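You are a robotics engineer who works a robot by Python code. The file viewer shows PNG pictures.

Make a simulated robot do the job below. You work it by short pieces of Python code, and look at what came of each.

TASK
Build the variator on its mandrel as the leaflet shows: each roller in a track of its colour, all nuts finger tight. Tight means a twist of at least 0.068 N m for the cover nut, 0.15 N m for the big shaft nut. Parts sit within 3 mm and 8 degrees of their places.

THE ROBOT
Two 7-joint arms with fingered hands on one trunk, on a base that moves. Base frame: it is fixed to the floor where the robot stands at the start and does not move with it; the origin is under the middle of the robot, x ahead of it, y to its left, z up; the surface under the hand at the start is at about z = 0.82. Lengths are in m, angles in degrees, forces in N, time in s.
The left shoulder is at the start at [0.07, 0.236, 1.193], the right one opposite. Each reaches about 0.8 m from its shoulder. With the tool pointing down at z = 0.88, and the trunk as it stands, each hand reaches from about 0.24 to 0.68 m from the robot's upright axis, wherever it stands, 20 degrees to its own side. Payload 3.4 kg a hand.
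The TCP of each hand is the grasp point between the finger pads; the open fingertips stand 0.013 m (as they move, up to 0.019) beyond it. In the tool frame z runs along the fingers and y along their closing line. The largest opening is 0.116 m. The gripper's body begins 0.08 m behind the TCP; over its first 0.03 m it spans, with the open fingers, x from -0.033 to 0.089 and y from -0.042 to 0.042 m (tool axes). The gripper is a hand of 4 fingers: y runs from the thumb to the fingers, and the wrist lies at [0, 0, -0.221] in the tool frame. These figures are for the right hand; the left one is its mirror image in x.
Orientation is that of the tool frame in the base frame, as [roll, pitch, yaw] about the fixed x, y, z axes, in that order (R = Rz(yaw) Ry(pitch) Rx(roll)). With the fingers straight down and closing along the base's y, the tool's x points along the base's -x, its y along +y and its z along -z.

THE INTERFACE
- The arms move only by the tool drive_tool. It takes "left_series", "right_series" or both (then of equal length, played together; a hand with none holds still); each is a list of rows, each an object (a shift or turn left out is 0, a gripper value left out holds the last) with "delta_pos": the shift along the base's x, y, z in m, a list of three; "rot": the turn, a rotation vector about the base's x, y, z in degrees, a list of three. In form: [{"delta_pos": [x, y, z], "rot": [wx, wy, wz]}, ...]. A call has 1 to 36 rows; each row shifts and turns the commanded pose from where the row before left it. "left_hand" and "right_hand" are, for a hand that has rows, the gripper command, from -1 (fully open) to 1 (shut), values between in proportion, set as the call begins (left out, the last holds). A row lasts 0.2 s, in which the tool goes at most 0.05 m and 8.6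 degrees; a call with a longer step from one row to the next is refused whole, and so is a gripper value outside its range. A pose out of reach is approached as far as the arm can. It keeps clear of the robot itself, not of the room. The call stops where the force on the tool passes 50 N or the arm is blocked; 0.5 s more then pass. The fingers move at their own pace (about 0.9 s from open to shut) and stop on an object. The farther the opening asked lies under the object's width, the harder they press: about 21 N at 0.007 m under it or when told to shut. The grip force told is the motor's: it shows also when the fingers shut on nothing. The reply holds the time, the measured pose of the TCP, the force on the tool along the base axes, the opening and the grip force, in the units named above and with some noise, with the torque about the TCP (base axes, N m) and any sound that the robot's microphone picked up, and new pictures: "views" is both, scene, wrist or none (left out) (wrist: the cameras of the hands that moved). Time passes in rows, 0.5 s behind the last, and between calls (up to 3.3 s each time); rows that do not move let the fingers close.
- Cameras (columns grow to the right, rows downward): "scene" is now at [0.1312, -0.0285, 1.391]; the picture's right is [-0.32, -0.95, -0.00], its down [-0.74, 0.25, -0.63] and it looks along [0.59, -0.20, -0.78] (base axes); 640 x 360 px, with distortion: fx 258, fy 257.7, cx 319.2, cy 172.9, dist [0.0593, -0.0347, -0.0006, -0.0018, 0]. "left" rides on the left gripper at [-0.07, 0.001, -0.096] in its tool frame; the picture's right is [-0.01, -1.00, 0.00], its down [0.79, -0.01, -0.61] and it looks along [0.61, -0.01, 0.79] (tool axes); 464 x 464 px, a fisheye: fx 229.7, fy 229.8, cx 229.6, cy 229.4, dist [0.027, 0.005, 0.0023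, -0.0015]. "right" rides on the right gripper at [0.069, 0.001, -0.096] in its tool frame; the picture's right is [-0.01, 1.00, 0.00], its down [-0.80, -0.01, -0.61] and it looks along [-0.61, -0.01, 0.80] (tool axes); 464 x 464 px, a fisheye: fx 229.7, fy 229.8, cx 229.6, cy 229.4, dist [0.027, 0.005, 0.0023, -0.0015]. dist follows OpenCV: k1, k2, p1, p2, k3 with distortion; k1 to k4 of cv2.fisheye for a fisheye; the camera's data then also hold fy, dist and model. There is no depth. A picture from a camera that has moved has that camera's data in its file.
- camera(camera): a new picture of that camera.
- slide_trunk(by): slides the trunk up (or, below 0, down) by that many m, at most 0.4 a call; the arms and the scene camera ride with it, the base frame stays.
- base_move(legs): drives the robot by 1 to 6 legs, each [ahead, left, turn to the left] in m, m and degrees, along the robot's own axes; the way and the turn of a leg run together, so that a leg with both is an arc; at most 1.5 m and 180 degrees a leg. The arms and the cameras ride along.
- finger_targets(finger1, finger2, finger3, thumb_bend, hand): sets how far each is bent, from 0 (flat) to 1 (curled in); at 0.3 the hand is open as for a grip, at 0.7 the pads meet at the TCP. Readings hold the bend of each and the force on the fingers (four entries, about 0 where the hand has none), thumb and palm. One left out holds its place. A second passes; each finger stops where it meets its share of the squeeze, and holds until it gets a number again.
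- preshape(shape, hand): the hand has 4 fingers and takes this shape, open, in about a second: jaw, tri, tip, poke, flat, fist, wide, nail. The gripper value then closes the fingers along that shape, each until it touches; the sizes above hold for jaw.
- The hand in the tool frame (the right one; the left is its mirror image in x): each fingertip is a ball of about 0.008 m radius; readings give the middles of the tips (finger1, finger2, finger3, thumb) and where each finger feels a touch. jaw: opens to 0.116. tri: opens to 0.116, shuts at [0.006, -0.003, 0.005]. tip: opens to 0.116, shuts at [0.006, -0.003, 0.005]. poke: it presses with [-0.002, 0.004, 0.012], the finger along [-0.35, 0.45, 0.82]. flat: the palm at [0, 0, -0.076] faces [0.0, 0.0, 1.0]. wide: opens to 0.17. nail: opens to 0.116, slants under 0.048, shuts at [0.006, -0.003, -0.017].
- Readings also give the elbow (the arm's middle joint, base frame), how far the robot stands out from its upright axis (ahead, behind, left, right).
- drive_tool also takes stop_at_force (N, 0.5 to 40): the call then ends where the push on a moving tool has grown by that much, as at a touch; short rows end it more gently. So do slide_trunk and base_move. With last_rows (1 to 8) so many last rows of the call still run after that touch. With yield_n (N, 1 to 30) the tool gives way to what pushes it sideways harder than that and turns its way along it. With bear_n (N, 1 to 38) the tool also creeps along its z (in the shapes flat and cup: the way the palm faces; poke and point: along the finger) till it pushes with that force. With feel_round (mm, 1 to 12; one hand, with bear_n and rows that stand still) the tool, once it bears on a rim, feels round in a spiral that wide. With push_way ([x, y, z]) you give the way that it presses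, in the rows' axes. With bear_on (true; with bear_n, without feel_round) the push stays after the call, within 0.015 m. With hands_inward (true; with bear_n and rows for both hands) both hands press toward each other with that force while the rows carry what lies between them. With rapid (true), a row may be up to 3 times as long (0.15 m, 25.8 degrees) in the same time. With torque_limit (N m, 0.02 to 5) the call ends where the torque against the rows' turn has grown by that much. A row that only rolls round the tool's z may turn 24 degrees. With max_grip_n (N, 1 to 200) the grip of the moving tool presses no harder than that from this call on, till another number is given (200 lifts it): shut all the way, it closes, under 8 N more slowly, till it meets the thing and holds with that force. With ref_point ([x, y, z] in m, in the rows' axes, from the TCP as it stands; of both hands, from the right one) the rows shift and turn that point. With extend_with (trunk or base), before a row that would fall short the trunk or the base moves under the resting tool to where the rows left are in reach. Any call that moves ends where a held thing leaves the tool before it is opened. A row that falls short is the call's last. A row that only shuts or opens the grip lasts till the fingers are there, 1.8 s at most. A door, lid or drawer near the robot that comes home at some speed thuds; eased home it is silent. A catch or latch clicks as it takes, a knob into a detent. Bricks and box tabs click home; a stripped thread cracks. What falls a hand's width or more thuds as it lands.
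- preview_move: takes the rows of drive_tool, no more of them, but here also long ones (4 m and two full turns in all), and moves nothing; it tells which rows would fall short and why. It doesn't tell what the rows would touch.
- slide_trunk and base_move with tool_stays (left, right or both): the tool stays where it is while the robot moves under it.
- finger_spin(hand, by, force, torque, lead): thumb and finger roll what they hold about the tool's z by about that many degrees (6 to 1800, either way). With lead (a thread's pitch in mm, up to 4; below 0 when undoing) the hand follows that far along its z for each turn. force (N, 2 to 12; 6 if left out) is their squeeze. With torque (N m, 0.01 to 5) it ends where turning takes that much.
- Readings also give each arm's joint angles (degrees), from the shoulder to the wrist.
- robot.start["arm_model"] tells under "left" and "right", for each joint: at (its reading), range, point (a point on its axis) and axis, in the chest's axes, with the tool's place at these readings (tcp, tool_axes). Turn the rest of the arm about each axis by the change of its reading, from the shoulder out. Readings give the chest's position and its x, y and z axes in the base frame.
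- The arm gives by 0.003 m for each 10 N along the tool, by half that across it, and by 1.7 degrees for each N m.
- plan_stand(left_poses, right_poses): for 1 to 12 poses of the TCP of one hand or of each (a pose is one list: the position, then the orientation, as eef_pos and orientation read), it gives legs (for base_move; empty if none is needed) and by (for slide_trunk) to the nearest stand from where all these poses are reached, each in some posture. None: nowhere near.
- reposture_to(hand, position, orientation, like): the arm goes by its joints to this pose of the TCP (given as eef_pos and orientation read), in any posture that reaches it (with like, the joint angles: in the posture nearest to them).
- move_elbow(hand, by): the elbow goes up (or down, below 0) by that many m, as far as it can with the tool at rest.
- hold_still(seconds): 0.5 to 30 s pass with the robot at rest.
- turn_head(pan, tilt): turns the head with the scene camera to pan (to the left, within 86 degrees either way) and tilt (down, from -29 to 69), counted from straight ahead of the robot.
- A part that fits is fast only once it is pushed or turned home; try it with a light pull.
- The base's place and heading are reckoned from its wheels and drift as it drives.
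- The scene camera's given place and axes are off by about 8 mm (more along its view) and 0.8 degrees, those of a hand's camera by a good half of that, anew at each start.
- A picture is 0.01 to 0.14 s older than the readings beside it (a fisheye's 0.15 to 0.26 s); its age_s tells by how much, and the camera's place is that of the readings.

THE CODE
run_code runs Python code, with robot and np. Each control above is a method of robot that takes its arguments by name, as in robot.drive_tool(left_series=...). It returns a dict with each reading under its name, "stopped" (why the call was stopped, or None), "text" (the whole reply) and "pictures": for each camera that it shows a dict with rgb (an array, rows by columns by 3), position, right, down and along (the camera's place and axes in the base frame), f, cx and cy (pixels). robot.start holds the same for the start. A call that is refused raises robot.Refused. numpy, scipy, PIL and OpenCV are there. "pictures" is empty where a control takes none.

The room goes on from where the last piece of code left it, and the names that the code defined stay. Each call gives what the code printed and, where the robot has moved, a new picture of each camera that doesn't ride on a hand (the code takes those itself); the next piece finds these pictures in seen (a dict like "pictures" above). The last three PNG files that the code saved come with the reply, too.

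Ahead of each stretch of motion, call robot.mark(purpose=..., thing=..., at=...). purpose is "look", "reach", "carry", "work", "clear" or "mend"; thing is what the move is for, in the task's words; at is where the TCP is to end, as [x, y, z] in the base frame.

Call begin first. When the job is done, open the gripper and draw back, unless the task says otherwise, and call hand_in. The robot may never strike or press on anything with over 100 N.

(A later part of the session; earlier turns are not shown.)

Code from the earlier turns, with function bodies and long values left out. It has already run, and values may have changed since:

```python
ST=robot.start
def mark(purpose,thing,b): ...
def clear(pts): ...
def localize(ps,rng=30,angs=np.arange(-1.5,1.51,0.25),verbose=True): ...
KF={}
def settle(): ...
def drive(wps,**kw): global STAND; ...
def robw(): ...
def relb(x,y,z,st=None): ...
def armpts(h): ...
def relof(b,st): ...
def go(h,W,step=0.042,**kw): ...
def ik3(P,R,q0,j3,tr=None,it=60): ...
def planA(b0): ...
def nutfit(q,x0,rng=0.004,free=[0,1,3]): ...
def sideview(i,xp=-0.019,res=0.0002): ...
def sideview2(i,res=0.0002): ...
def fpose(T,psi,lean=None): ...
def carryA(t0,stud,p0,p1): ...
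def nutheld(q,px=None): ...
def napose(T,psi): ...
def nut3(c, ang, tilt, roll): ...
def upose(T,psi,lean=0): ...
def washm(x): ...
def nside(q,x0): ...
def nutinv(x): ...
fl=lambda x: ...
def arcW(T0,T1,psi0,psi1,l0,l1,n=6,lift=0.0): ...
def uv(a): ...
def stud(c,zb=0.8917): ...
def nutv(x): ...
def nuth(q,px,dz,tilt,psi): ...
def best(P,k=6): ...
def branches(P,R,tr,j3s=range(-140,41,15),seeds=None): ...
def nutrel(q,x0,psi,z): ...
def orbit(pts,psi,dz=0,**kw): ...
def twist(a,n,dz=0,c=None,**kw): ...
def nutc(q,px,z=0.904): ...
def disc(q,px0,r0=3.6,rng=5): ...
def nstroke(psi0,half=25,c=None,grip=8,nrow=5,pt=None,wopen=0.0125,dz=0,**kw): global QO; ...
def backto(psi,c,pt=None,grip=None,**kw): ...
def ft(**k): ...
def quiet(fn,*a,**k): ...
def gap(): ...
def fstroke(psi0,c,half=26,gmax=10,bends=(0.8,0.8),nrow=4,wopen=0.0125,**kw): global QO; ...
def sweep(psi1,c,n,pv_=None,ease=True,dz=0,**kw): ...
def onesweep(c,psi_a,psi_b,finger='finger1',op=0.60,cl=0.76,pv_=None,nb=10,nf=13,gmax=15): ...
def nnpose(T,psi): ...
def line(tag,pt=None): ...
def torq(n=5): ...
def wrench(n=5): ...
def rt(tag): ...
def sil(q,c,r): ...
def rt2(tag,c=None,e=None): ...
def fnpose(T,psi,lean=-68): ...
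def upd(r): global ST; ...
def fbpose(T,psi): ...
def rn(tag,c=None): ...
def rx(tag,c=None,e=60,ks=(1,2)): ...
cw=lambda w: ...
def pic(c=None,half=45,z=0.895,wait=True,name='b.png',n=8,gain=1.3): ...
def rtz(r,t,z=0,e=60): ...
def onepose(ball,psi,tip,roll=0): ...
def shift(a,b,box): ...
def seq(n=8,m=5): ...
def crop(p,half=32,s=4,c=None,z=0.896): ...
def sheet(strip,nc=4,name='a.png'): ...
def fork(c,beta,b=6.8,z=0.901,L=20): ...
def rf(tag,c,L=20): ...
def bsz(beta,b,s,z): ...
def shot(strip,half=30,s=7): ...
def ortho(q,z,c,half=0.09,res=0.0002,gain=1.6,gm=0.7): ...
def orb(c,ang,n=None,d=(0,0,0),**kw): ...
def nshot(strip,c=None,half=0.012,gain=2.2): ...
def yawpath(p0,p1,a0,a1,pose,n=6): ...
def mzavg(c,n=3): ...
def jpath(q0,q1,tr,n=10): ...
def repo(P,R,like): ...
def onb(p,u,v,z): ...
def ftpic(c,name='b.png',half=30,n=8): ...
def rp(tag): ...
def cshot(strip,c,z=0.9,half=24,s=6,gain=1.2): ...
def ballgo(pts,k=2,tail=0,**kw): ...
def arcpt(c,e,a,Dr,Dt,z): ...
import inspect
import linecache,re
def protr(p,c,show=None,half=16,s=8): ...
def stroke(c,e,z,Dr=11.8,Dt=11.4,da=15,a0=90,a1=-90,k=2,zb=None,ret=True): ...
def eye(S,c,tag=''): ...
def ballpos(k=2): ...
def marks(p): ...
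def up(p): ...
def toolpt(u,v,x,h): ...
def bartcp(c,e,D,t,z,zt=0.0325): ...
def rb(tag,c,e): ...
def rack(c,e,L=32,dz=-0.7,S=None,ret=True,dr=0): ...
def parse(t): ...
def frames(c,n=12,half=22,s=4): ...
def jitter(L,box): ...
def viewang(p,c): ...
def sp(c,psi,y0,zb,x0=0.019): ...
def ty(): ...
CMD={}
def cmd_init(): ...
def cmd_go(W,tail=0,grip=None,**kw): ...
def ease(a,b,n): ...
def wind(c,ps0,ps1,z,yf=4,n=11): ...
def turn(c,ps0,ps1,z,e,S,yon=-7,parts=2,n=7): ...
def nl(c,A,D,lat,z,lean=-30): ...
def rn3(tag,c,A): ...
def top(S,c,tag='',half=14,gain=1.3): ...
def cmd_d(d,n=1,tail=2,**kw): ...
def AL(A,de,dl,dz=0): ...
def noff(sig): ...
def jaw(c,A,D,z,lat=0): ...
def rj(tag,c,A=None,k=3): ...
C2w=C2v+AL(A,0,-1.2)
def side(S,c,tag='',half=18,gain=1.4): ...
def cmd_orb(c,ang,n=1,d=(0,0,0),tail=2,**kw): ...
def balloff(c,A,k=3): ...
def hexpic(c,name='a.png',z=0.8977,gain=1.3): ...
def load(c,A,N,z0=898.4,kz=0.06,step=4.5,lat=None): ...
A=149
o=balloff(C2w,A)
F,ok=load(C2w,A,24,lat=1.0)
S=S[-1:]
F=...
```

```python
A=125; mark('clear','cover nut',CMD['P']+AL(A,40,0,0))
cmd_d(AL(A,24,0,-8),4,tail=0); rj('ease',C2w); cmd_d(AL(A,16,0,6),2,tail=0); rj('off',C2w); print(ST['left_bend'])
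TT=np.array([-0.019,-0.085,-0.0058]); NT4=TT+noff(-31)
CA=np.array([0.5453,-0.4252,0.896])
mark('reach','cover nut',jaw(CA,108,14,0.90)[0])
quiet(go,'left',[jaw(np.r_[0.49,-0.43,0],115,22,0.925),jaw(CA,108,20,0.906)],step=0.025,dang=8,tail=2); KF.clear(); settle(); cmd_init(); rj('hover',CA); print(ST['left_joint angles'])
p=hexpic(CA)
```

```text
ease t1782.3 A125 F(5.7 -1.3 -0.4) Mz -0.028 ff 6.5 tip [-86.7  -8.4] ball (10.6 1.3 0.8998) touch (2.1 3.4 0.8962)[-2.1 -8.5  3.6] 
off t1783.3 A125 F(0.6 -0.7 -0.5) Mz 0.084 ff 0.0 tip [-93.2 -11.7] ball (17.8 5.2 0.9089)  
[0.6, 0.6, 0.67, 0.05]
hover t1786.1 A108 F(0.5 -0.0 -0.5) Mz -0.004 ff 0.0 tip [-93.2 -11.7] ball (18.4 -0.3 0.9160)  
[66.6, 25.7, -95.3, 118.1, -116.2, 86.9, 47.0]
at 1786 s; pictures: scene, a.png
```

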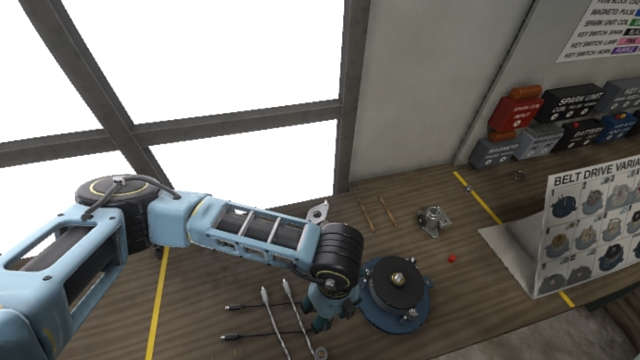

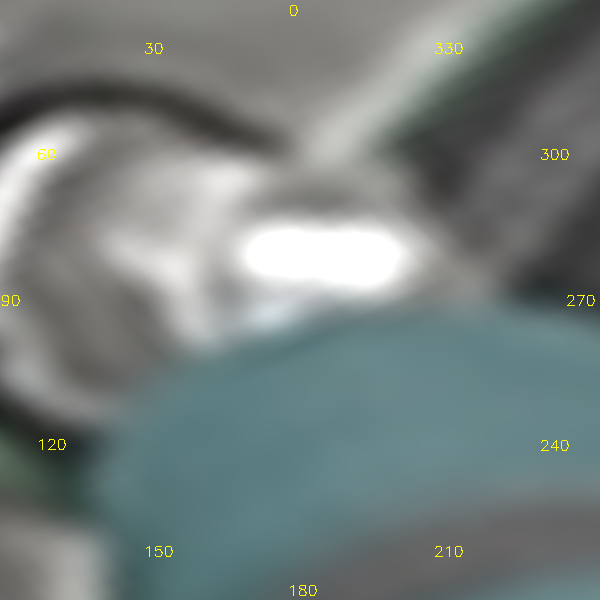

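```python
quiet(ft,thumb_bend=0.13); KF.clear(); rj('hover',CA); p=hexpic(CA,gain=1.1)
```

```text
hover t1787.0 A108 F(-0.2 -0.1 0.1) Mz 0.007 ff 0.0 tip [-81.2  -3.5] ball (30.4 -0.5 0.9078)
at 1787 s; pictures: scene, a.png
```

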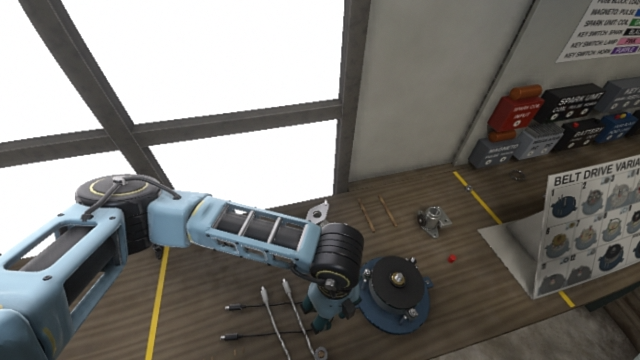

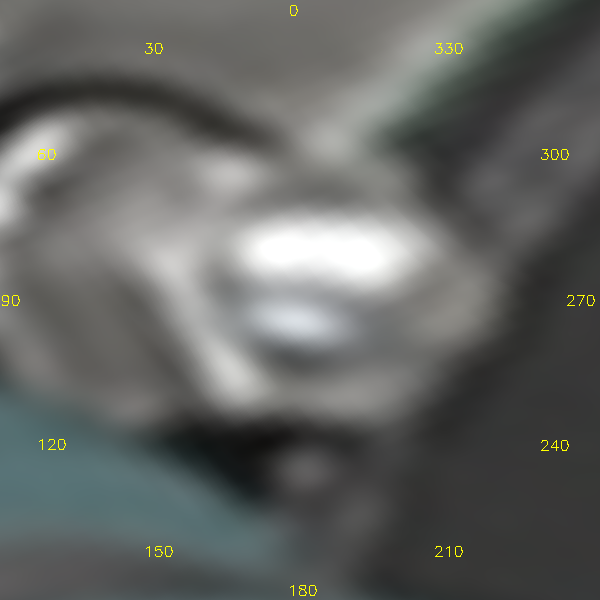

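```python
CA=np.array([0.5458,-0.4255,0.896]); S=[]; A=117
mark('work','cover nut',jaw(CA,60,0,0.895)[0])
cmd_orb(CA,9,2,d=AL(112,-10,0,-7),tail=3); o=balloff(CA,A); rj('out',CA)
cmd_d(AL(A,15.5-o[0],1.8-o[1],898.4-o[2]),2,tail=3); rj('near',CA)
F,ok=load(CA,A,17,z0=898.2,lat=1.8); side(S,CA,'%.0fN'%F[0]); print(ok)
def wrenchturn(c,A,n,S,da=-6,N=17.5,zt=899.6,drag=0.25):
    F=np.array([N,0,0,0])
    for k in range(n):
        o=balloff(c,A); A+=da
        cmd_orb(c,da,2,d=AL(A,np.clip(0.6*(F[0]-N),-1.2,2),drag if o[1]<4 else 0,np.clip(0.5*(zt-o[2]),-0.8,0.8))); F=rj('orb',c); side(S,c,'%.0f %.0fN'%(A,F[0]))
        if abs(ST['left_finger forces'][4]-np.linalg.norm(F[:3]))>8 or F[0]<8 or F[0]>28 or abs(F[3])>0.3: break
    return A
if ok: A=wrenchturn(CA,A,7,S)
sheet(S,4)
```

```text
out t1788.5 A117 F(-0.3 -0.0 0.2) Mz -0.021 ff 0.1 tip [-81.2  -3.5] ball (21.4 -2.8 0.8987)  
near t1789.5 A117 F(-0.3 -0.0 -0.3) Mz 0.028 ff 0.1 tip [-81.2  -3.5] ball (15.7 2.5 0.8993)  
in t1790.8 A117 F(2.1 0.4 -0.1) Mz 0.005 ff 3.1 tip [-81.7  -1.6] ball (12.9 -0.0 0.8977) touch (6.2 1.8 0.8953)[-1.8 -6.7  2.4] 
in t1791.7 A117 F(7.7 -1.0 1.3) Mz 0.045 ff 8.1 tip [-78.   -1.6] ball (13.7 0.6 0.8989) touch (6.0 2.8 0.8939)[-2.1 -7.7  5. ] 
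in t1792.6 A117 F(10.1 -1.3 1.6) Mz 0.027 ff 10.4 tip [-75.1   0.4] ball (13.4 2.0 0.8986) touch (4.3 1.6 0.8943)[ 0.4 -9.1  4.2] 
in t1793.5 A117 F(12.1 -0.3 1.6) Mz -0.007 ff 12.3 tip [-72.8   2.6] ball (12.8 1.0 0.8982) touch (4.2 -0.8 0.8947)[ 1.8 -8.6  3.5] 
in t1794.4 A117 F(15.0 -0.8 3.1) Mz 0.064 ff 15.5 tip [-70.    3.7] ball (12.3 1.4 0.8989) touch (4.3 1.0 0.8949)[ 0.4 -8.   3.9] 
in t1795.3 A117 F(16.2 -1.9 3.1) Mz 0.035 ff 17.2 tip [-68.3   4.3] ball (11.6 0.1 0.8988) touch (3.6 0.5 0.8958)[-0.4 -8.   2.9] 
True
orb t1796.2 A111 F(16.1 -3.6 2.2) Mz 0.068 ff 16.2 tip [-68.3   4.3] ball (11.7 0.6 0.8991) touch (4.8 1.6 0.8949)[-1.  -6.9  4.1] 
orb t1797.3 A105 F(17.2 -2.9 3.6) Mz 0.093 ff 17.3 tip [-68.3   4.3] ball (10.8 0.5 0.8999) touch (4.2 1.8 0.8958)[-1.3 -6.6  4.1] 
orb t1798.3 A99 F(17.5 -4.3 4.5) Mz 0.079 ff 18.0 tip [-68.3   4.3] ball (11.6 0.2 0.8994) touch (5.2 1.8 0.8954)[-1.6 -6.4  4. ] 
orb t1799.2 A93 F(17.2 -4.3 4.0) Mz 0.091 ff 17.8 tip [-66.7   5.1] ball (13.4 0.1 0.8986) touch (6.7 1.3 0.8957)[-1.2 -6.7  2.9] 
orb t1800.2 A87 F(17.0 -6.1 2.8) Mz 0.062 ff 17.5 tip [-67.8   5.5] ball (11.6 -1.5 0.8983) touch (4.8 0.3 0.8960)[-1.8 -6.8  2.3] 
orb t1801.6 A81 F(16.2 -5.0 2.3) Mz 0.015 ff 16.6 tip [-67.8   5.5] ball (11.0 -0.7 0.8993) touch (4.8 0.2 0.8960)[-0.9 -6.2  3.3] 
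orb t1802.6 A75 F(16.9 -5.2 2.2) Mz 0.082 ff 17.5 tip [-66.3   5. ] ball (12.4 0.8 0.8992) touch (5.1 -1.6 0.8950)[ 2.4 -7.3  4.2]
at 1803 s; pictures: scene, a.png
```

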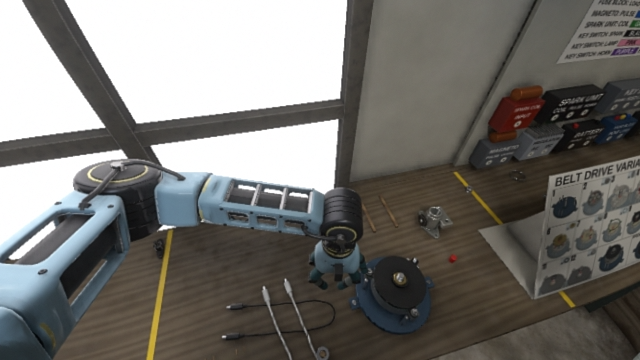

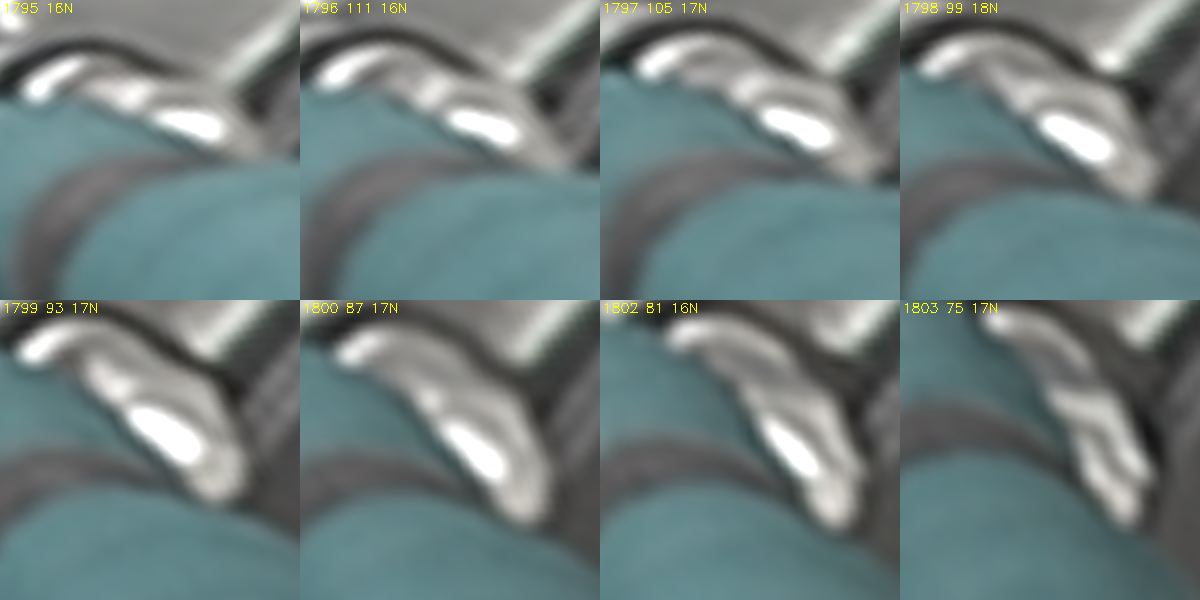

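```python
S=[]
cmd_orb(CA,-20,4,d=AL(65,0,-1.5,0)); A=55; F=rj('flat',CA); side(S,CA,'%.0f %.0fN'%(A,F[0]))
for k in range(3):
    o=balloff(CA,A)
    cmd_d(AL(A,np.clip(0.7*(F[0]-19),-1.5,2),1.5,np.clip(0.5*(899.8-o[2]),-0.8,0.8)),2); F=rj('drag',CA); side(S,CA,'%.0f %.0fN'%(A,F[0]))
    if F[1]<-6.5 or o[1]>3.5: break
A=wrenchturn(CA,A,4,S,da=-3.5,N=19,zt=899.8,drag=0.4)
sheet(S,4)
```

```text
flat t1803.9 A55 F(17.3 -4.1 3.4) Mz 0.072 ff 17.4 tip [-65.3   4.5] ball (12.2 0.5 0.8993) touch (4.4 2.9 0.8956)[-2.4 -7.8  3.7] 
drag t1804.7 A55 F(17.6 -5.0 2.1) Mz 0.104 ff 17.3 tip [-66.    4.8] ball (11.4 0.2 0.8993) touch (4.6 1.0 0.8967)[-0.8 -6.8  2.6] 
drag t1805.6 A55 F(17.9 -6.0 1.7) Mz 0.062 ff 18.4 tip [-66.    4.8] ball (10.7 1.8 0.8990) touch (3.8 1.0 0.8970)[ 0.8 -7.   2. ] 
drag t1806.5 A55 F(18.8 -6.2 1.8) Mz 0.052 ff 18.8 tip [-65.    5.8] ball (10.8 1.1 0.8979) touch (3.6 1.3 0.8973)[-0.2 -7.2  0.5] 
orb t1807.5 A52 F(16.9 -5.7 -0.5) Mz 0.120 ff 17.0 tip [-65.    5.8] ball (11.4 2.9 0.8999) touch (4.3 0.6 0.8959)[ 2.3 -7.1  3.9] 
orb t1808.9 A48 F(18.9 -5.6 2.2) Mz 0.136 ff 19.0 tip [-64.6   5.8] ball (11.2 4.4 0.8995) touch (4.9 2.8 0.8949)[ 1.6 -6.3  4.5] 
orb t1809.8 A45 F(19.1 -5.4 1.4) Mz 0.088 ff 19.2 tip [-64.1   6.3] ball (10.6 3.7 0.8991) touch (3.5 1.9 0.8949)[ 1.8 -7.1  4.2] 
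orb t1810.7 A41 F(19.2 -5.7 1.8) Mz 0.124 ff 18.6 tip [-64.1   6.3] ball (11.0 3.6 0.8998) touch (4.1 2.1 0.8957)[ 1.5 -6.9  4. ]
at 1811 s; pictures: scene, a.png
```

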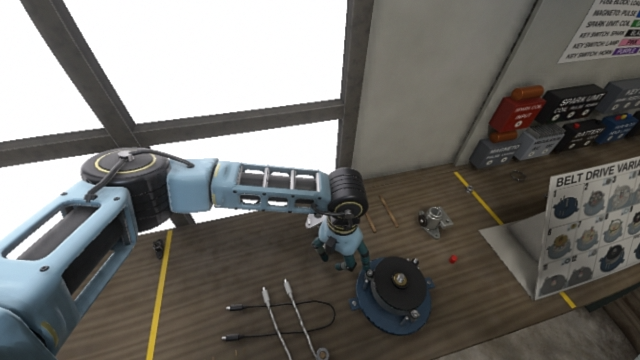

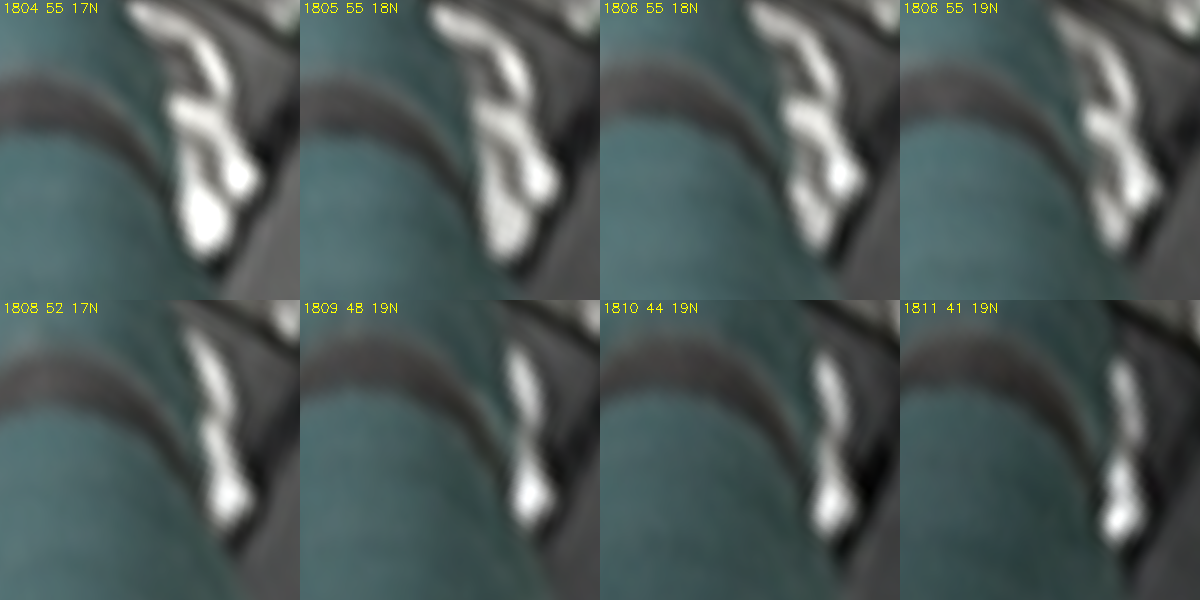

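```python
mark('clear','cover nut',CMD['P']+AL(A,42,0,0))
cmd_d(AL(A,20,-2,-7),4,tail=0); cmd_d(AL(A,20,-5,5),2,tail=0); quiet(ft,thumb_bend=0.24); KF.clear(); rj('off',CA)
p=hexpic(CA,gain=1.1)
```

```text
off t1813.8 A41 F(0.0 -0.1 0.1) Mz 0.041 ff 0.0 tip [-71.5   2.4] ball (34.6 -0.7 0.9018)
at 1814 s; pictures: scene, a.png
```

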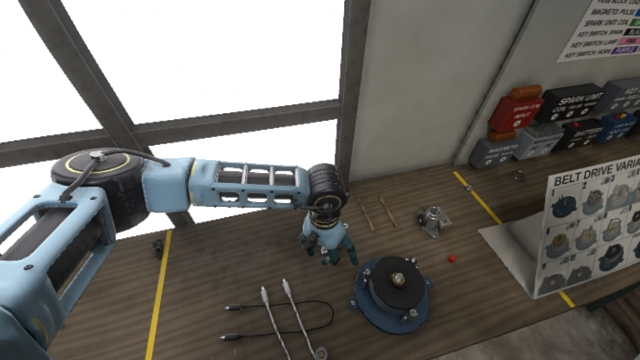

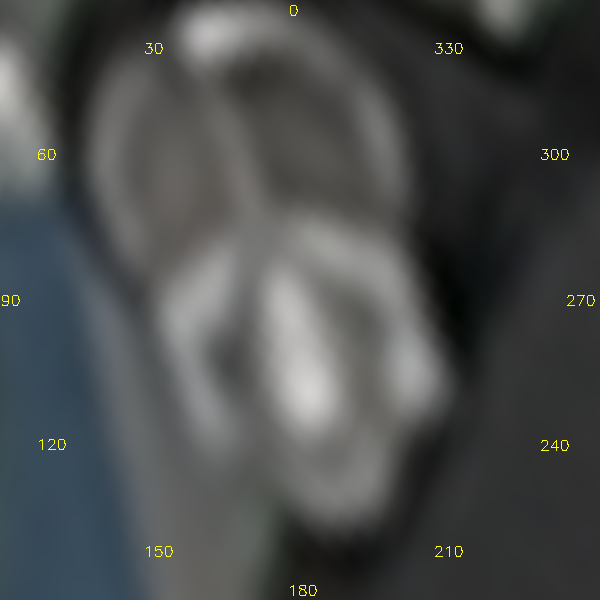

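```python
S=[]; A=45; mark('work','cover nut',jaw(CA,20,0,0.895)[0])
quiet(ft,thumb_bend=0.13); cmd_orb(CA,4,1,d=AL(A,-4,0,-4),tail=3); o=balloff(CA,A); rj('out',CA)
cmd_d(AL(A,15.0-o[0],0.0-o[1],898.4-o[2]),2,tail=3); rj('near',CA)
F,ok=load(CA,A,18.5,z0=898.2,lat=0.3,step=5.5); side(S,CA,'%.0fN'%F[0]); print(ok)
if ok:
    for k in range(3):
        o=balloff(CA,A)
        cmd_d(AL(A,np.clip(0.7*(F[0]-19.3),-1.5,2),1.8,np.clip(0.5*(899.4-o[2]),-0.8,0.8)),2); F=rj('drag',CA)
        if F[1]<-5.5 or o[1]>2.5: break
    A=wrenchturn(CA,A,6,S,da=-3.5,N=19.3,zt=899.4,drag=0.4)
sheet(S,4)
```

```text
out t1815.6 A45 F(-0.3 -0.2 0.1) Mz 0.018 ff 0.0 tip [-80.7  -3.6] ball (21.6 -1.0 0.9034)  
near t1816.7 A45 F(-0.2 -0.0 0.0) Mz 0.027 ff 0.1 tip [-80.7  -3.6] ball (15.1 -0.1 0.8985)  
in t1817.6 A45 F(3.1 -0.4 1.3) Mz 0.013 ff 3.8 tip [-79.   -1.4] ball (12.1 1.9 0.8971) touch (3.8 1.1 0.8941)[ 0.8 -8.3  3. ] 
in t1818.5 A45 F(6.2 -0.8 0.3) Mz 0.049 ff 6.4 tip [-74.9  -0.2] ball (13.1 1.9 0.8988) touch (4.1 0.6 0.8940)[ 1.3 -9.   4.8] 
in t1819.4 A45 F(10.8 -0.4 2.0) Mz 0.079 ff 11.0 tip [-72.7   2.5] ball (11.5 1.3 0.8985) touch (4.3 2.2 0.8944)[-0.9 -7.2  4.1] 
in t1820.3 A46 F(13.8 -0.8 3.1) Mz 0.046 ff 14.0 tip [-67.6   4.2] ball (12.9 1.2 0.8985) touch (4.1 2.1 0.8963)[-0.9 -8.8  2.2] 
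in t1821.2 A46 F(16.5 0.9 2.6) Mz 0.026 ff 16.9 tip [-65.1   5.5] ball (11.5 0.7 0.8990) touch (3.4 1.1 0.8975)[-0.4 -8.1  1.5] 
in t1822.1 A46 F(19.6 -0.4 4.8) Mz 0.024 ff 19.6 tip [-64.4   6.2] ball (10.6 2.2 0.8994) touch (3.4 1.0 0.8980)[ 1.2 -7.2  1.5] 
True
drag t1823.3 A46 F(19.8 -2.8 6.1) Mz 0.088 ff 20.5 tip [-64.    5.9] ball (10.3 0.9 0.8996) touch (3.0 1.6 0.8985)[-0.7 -7.3  1.2] 
drag t1824.1 A45 F(19.3 -5.1 6.2) Mz 0.082 ff 19.7 tip [-64.3   6.1] ball (10.5 0.2 0.8991) touch (3.8 0.2 0.8981)[ 0.  -6.7  1.1] 
drag t1825.0 A45 F(19.0 -5.9 4.1) Mz 0.140 ff 19.2 tip [-63.4   5.2] ball (12.0 1.7 0.9003) touch (4.0 1.1 0.8987)[ 0.6 -8.   1.6] 
orb t1825.9 A42 F(17.6 -4.4 2.9) Mz 0.018 ff 17.4 tip [-63.4   5.2] ball (11.8 3.6 0.8993) touch (4.9 1.3 0.8960)[ 2.3 -6.9  3.3] 
orb t1826.8 A39 F(18.7 -3.8 5.2) Mz 0.099 ff 19.1 tip [-63.4   5.2] ball (10.4 5.0 0.8983) touch (4.5 2.6 0.8918)[ 2.4 -5.9  6.5] 
orb t1827.8 A35 F(18.3 -3.1 3.1) Mz 0.034 ff 18.1 tip [-62.1   6. ] ball (10.5 4.3 0.8975) touch (3.7 1.4 0.8939)[ 2.9 -6.8  3.5] 
orb t1828.7 A32 F(17.1 -2.7 1.6) Mz 0.013 ff 16.9 tip [-62.1   6. ] ball (11.2 2.8 0.8976) touch (4.5 -0.4 0.8935)[ 3.2 -6.8  4.1] 
orb t1829.6 A28 F(18.6 -4.2 1.5) Mz 0.016 ff 18.2 tip [-62.1   6. ] ball (9.9 2.6 0.8988) touch (3.3 -0.8 0.8945)[ 3.4 -6.6  4.3] 
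orb t1830.7 A24 F(18.0 -4.7 1.1) Mz 0.066 ff 18.2 tip [-61.1   6.1] ball (10.4 2.7 0.8983) touch (3.6 -1.0 0.8970)[ 3.7 -6.9  1.3]
at 1831 s; pictures: scene, a.png
```

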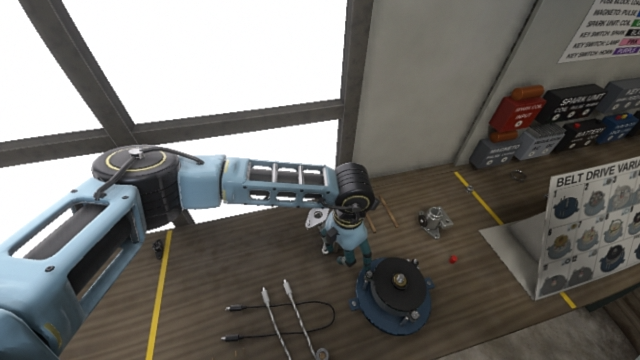

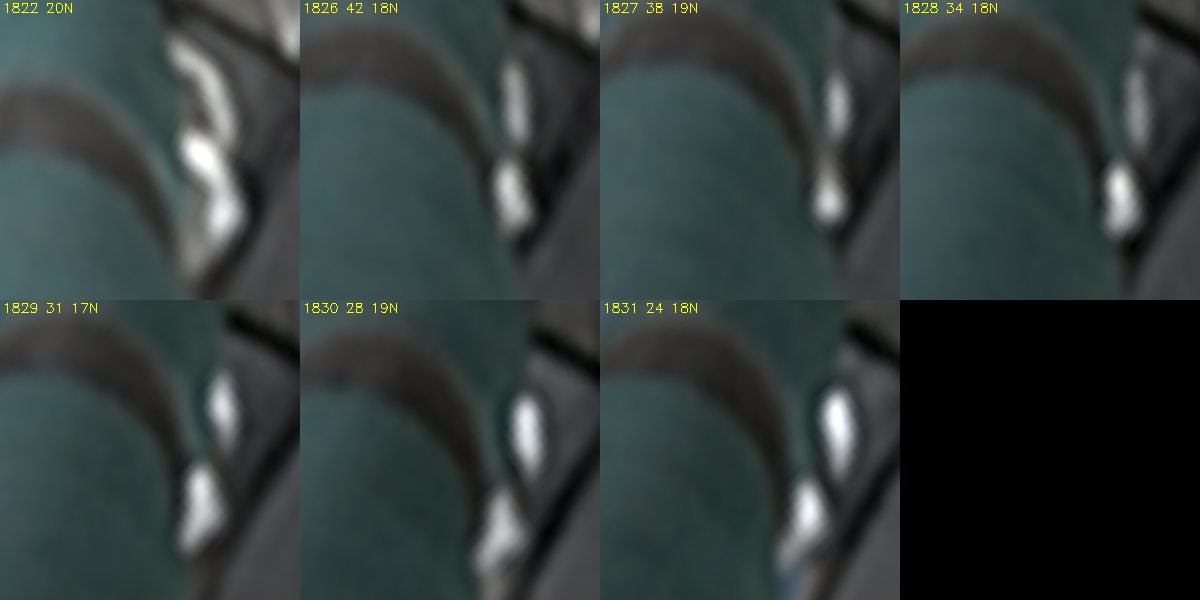

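```python
mark('clear','cover nut',CMD['P']+AL(A,42,0,0))
cmd_d(AL(A,20,-2,-7),4,tail=0); cmd_d(AL(A,20,-5,7),2,tail=0); quiet(ft,thumb_bend=0.24); KF.clear(); rj('off',CA)
p=hexpic(CA,gain=1.3)
```

```text
off t1834.1 A24 F(-0.2 0.5 0.1) Mz -0.063 ff 0.1 tip [-71.8   1.8] ball (30.7 1.6 0.9050)  
at 1834 s; pictures: scene, a.png
```

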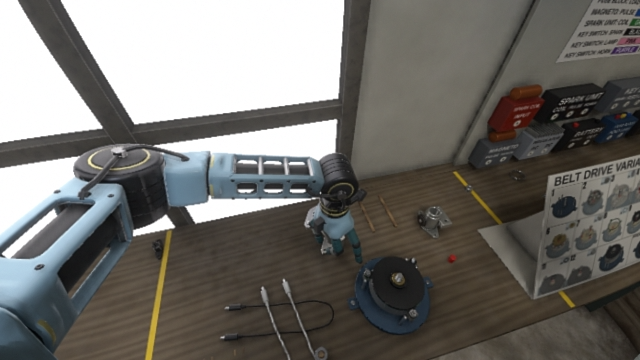

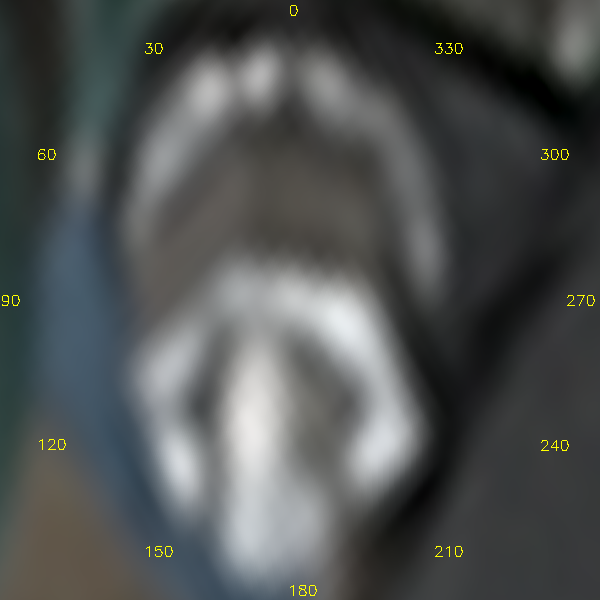

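```python
def tighten(c,A,S,N=22,lat=2.2,nor=4,z0=898.2,da=-3.5):
    F,ok=load(c,A,N,z0=z0,lat=lat,step=6,kz=0.05); side(S,c,'%.0fN'%F[0])
    if not ok: return A
    for k in range(2):
        o=balloff(c,A)
        cmd_d(AL(A,np.clip(0.7*(F[0]-N),-1.5,2),2.2,np.clip(0.5*(z0+1.1-o[2]),-0.8,0.8)),1); F=rj('drag',c)
    return wrenchturn(c,A,nor,S,da=da,N=N,zt=z0+1.1,drag=0.5)
def leave(c,A,**k):
    mark('clear','cover nut',CMD['P']+AL(A,42,0,0))
    cmd_d(AL(A,22,-2,-8),4,tail=0); cmd_d(AL(A,20,-5,7),2,tail=0); quiet(ft,thumb_bend=0.24); KF.clear(); rj('off',c); return hexpic(c,name='b.png',**k)
S=[]; A=45; mark('work','cover nut',jaw(CA,30,0,0.895)[0])
quiet(ft,thumb_bend=0.11); cmd_orb(CA,21,3,d=AL(35,-1,0,-7),tail=3); o=balloff(CA,A); rj('out',CA)
cmd_d(AL(A,15.0-o[0],2.2-o[1],898.2-o[2]),2,tail=3); rj('near',CA)
A=tighten(CA,A,S); sheet(S,5); p=leave(CA,A)
```

```text
out t1836.3 A45 F(-0.0 -0.4 0.1) Mz 0.024 ff 0.0 tip [-83.4  -3.8] ball (16.5 1.9 0.9037)  
near t1837.4 A45 F(-0.0 0.3 0.2) Mz -0.034 ff 0.1 tip [-83.4  -3.8] ball (16.2 1.1 0.8974)  
in t1838.3 A45 F(1.4 0.1 0.2) Mz 0.054 ff 1.0 tip [-82.3  -3.3] ball (12.8 0.6 0.8984) touch (3.4 1.4 0.8948)[-0.8 -9.4  3.6] 
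in t1839.2 A45 F(6.0 -0.4 1.6) Mz 0.019 ff 6.2 tip [-78.7  -2.1] ball (11.7 1.9 0.8984) touch (3.3 -1.2 0.8951)[ 3.1 -8.4  3.4] 
in t1840.1 A45 F(9.3 -0.8 2.0) Mz 0.024 ff 9.6 tip [-75.5   0. ] ball (10.8 0.0 0.8986) touch (3.1 -0.6 0.8941)[ 0.6 -7.7  4.5] 
in t1841.0 A45 F(13.3 -2.1 4.3) Mz -0.009 ff 13.7 tip [-70.5   1.9] ball (12.7 1.1 0.8994) touch (4.1 -0.8 0.8939)[ 2.  -8.6  5.6] 
in t1841.9 A45 F(16.5 -2.5 4.6) Mz 0.097 ff 17.2 tip [-67.8   4.6] ball (11.3 1.3 0.8983) touch (4.1 -0.7 0.8951)[ 2.1 -7.2  3.3] 
in t1842.8 A46 F(19.5 -2.2 5.8) Mz 0.066 ff 20.2 tip [-64.6   5.2] ball (12.3 1.5 0.8995) touch (5.1 0.4 0.8972)[ 1.1 -7.2  2.4] 
in t1843.7 A45 F(22.8 -3.4 7.9) Mz 0.043 ff 23.3 tip [-62.7   6.4] ball (11.7 2.2 0.8992) touch (5.8 -0.4 0.8971)[ 2.7 -5.9  2.1] 
drag t1844.4 A45 F(21.3 -4.9 6.0) Mz 0.076 ff 21.3 tip [-61.5   5.8] ball (11.5 1.8 0.9000) touch (2.6 0.8 0.8976)[ 1.  -8.9  2.5] 
drag t1845.1 A45 F(21.2 -4.5 4.7) Mz 0.080 ff 21.4 tip [-61.5   5.8] ball (11.5 3.9 0.8989) touch (4.7 -0.3 0.8982)[ 4.2 -6.8  0.7] 
orb t1846.0 A42 F(21.5 -6.0 4.6) Mz 0.116 ff 21.7 tip [-61.8   6.1] ball (11.2 3.7 0.8981) touch (3.7 0.4 0.8974)[ 3.3 -7.5  0.6] 
orb t1846.9 A38 F(21.9 -6.3 3.5) Mz 0.058 ff 22.3 tip [-61.1   5.3] ball (10.2 3.6 0.8993) touch (2.7 0.4 0.8975)[ 3.2 -7.5  1.8] 
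orb t1847.8 A35 F(21.3 -6.7 3.8) Mz 0.089 ff 21.4 tip [-61.1   5.3] ball (11.0 5.1 0.8994) touch (3.9 1.4 0.8975)[ 3.7 -7.1  1.9] 
orb t1848.8 A31 F(21.7 -5.0 5.0) Mz 0.057 ff 22.1 tip [-61.1   5.3] ball (11.0 3.6 0.8992) touch (3.9 -0.0 0.8973)[ 3.6 -7.1  1.9] 
off t1852.2 A31 F(0.0 -0.0 0.0) Mz -0.010 ff 0.1 tip [-72.5   2.3] ball (30.1 2.7 0.9017)
at 1852 s; pictures: scene, a.png, b.png
```

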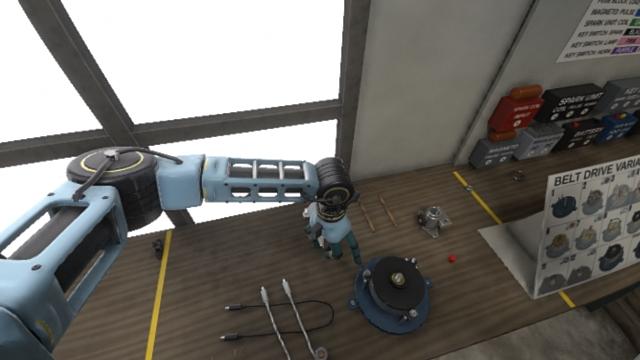

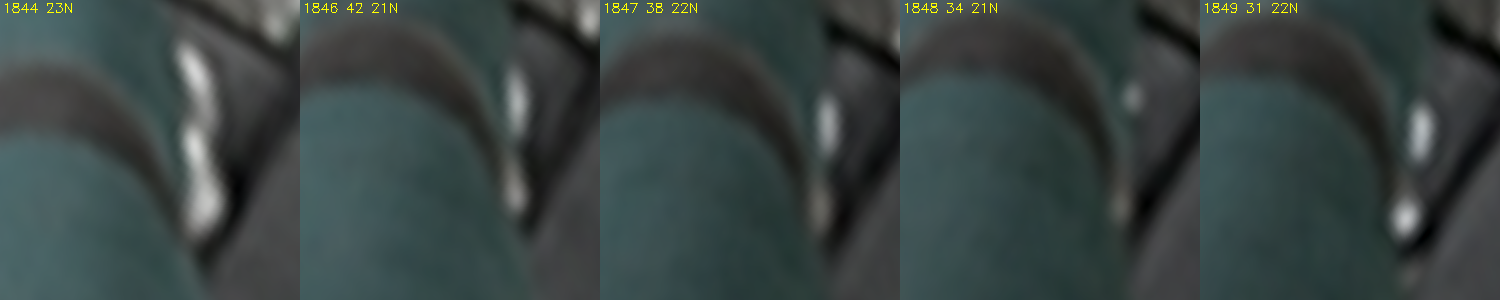

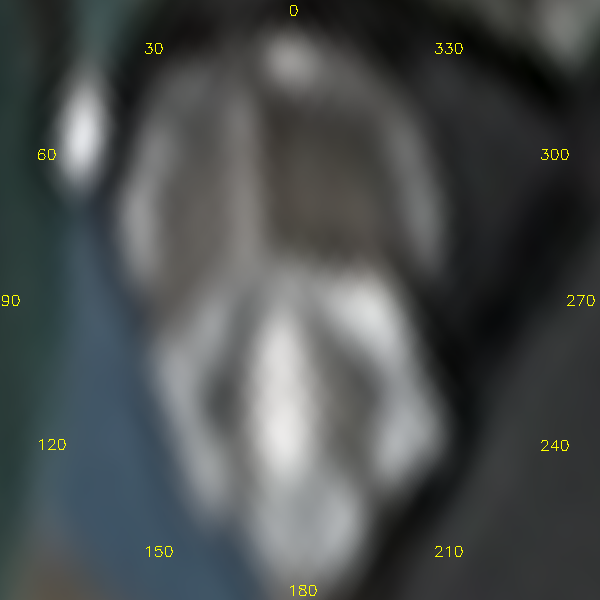

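```python
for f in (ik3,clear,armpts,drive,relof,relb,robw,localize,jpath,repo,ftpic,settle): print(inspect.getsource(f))
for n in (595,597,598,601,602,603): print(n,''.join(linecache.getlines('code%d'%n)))
print(ST['left_joint angles'],ST['chest position'],robw())
```

```text
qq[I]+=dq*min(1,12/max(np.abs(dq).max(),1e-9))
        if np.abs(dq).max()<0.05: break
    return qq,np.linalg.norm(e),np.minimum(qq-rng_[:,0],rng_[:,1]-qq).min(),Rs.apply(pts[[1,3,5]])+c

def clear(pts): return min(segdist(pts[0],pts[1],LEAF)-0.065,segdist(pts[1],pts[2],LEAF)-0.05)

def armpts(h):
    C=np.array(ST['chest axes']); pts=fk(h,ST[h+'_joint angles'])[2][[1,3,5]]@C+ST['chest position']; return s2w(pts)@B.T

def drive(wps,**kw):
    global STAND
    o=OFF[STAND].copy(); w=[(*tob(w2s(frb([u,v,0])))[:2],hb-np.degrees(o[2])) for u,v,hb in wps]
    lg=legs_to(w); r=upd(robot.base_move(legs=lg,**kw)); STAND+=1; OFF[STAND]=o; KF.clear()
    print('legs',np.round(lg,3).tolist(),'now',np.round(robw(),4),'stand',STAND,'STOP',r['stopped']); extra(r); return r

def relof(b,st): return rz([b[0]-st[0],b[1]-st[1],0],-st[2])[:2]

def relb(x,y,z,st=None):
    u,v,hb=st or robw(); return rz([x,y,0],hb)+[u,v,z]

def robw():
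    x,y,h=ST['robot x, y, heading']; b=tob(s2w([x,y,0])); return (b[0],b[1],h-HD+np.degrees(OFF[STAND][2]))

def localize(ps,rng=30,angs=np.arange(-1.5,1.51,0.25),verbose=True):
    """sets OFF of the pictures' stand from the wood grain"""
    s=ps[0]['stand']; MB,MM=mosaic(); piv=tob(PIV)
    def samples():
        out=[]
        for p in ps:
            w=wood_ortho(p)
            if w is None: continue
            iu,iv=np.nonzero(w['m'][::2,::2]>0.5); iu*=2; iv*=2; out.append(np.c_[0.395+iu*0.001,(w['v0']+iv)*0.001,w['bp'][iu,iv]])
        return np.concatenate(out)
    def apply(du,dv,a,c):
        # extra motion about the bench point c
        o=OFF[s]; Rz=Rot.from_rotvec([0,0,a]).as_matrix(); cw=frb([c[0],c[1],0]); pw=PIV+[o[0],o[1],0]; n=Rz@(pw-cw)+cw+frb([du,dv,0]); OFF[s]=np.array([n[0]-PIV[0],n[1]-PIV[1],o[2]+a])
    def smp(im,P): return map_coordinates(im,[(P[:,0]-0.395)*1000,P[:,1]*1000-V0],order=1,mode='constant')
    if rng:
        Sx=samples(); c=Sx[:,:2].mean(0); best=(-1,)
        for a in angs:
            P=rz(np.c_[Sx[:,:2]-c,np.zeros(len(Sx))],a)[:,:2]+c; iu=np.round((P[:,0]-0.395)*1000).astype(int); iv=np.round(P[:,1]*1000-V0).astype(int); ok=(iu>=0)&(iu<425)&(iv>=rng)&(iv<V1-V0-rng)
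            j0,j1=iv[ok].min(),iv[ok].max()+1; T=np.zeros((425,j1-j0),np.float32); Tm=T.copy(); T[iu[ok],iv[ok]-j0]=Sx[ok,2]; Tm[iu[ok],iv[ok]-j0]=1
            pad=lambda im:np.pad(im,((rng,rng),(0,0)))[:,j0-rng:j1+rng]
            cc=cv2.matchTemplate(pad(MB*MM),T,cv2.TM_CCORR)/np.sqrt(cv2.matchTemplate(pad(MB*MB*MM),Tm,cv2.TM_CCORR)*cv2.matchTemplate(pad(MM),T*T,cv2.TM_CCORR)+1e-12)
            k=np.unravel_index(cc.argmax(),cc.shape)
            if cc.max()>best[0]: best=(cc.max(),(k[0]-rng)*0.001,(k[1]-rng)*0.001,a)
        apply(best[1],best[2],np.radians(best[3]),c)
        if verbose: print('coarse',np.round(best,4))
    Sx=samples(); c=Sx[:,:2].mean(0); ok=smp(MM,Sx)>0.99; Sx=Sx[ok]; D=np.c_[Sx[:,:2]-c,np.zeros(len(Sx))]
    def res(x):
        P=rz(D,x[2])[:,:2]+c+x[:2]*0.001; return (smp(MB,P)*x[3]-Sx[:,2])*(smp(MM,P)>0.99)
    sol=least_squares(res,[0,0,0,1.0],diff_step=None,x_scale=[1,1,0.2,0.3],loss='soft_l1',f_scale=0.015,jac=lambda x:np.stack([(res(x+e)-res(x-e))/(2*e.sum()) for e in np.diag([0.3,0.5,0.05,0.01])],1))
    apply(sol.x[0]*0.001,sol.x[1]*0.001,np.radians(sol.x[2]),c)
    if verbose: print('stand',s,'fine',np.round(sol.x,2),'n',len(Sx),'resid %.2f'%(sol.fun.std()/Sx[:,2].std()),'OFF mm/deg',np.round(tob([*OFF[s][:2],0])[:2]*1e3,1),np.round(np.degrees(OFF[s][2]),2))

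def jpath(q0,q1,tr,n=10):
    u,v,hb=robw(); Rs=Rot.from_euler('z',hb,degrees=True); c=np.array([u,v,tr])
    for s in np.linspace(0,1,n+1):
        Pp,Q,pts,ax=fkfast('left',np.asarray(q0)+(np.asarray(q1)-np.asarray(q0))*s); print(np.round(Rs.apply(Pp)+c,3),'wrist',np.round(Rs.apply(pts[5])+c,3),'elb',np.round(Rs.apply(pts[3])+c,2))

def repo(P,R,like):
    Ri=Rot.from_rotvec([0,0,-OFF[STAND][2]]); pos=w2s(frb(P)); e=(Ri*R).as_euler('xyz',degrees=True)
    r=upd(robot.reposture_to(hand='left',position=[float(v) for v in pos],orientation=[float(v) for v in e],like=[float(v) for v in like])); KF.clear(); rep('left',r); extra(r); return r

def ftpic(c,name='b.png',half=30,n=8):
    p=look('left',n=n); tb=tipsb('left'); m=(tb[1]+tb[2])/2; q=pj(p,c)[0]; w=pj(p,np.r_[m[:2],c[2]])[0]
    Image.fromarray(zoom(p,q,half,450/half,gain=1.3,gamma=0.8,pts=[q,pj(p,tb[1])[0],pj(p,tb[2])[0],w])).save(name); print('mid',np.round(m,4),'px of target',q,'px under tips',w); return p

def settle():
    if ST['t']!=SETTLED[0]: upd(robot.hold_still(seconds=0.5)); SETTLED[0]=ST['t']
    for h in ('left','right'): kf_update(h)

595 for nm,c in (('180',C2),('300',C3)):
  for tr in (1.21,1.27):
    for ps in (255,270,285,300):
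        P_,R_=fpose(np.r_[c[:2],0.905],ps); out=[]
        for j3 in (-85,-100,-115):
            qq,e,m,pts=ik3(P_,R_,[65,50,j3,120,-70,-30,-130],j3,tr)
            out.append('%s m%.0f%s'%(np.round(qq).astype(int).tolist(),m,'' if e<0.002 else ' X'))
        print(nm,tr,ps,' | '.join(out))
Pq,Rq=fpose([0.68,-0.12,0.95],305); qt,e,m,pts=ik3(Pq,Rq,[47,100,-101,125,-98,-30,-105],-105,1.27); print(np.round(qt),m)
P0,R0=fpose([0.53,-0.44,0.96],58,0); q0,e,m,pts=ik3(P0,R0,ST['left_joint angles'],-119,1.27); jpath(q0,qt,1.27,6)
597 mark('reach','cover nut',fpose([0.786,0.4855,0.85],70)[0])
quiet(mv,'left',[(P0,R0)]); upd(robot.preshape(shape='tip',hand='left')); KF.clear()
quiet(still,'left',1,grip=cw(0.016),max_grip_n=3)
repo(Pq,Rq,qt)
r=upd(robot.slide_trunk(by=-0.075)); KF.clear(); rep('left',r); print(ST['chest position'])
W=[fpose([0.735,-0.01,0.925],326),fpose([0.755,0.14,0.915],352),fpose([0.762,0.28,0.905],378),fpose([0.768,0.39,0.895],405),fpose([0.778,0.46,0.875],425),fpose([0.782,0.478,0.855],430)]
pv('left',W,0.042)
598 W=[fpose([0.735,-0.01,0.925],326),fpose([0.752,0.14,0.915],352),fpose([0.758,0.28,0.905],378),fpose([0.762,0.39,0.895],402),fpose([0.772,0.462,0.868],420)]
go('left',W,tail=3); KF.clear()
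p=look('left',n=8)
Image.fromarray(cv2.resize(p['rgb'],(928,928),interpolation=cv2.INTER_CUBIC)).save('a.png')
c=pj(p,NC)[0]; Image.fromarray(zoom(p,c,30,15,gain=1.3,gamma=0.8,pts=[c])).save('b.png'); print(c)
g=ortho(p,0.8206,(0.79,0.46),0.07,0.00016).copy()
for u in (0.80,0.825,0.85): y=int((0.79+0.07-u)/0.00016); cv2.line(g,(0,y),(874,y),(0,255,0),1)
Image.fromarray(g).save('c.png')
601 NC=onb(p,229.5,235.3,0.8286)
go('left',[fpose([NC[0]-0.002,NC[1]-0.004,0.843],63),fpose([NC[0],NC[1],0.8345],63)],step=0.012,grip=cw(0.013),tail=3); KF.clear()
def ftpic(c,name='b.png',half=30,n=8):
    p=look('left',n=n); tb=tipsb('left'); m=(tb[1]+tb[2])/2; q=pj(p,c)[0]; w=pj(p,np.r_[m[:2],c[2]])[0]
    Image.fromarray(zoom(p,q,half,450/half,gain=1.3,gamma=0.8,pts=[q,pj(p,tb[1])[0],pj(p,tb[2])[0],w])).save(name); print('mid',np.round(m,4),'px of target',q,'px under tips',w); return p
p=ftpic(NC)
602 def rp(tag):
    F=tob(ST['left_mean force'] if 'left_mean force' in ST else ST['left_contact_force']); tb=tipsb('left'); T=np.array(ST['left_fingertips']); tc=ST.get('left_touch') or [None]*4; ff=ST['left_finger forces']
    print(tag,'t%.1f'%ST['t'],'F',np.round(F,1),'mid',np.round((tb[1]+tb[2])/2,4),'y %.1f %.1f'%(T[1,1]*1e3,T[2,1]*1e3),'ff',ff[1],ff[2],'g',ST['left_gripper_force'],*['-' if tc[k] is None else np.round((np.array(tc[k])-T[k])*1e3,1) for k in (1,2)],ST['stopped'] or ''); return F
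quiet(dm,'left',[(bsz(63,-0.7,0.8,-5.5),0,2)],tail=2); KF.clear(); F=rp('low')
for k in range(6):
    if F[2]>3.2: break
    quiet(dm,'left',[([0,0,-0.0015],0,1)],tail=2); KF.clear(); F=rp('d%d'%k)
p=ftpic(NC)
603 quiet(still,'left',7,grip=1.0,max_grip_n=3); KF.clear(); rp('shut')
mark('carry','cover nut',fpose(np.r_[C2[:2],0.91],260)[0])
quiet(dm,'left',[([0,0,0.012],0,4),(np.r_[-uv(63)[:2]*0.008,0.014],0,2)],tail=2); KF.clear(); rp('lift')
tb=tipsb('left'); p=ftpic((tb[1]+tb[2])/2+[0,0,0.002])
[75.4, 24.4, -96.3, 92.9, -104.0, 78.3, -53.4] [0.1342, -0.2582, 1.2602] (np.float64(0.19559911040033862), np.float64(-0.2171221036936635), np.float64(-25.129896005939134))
at 1852 s; pictures: none, as the robot has not moved
```

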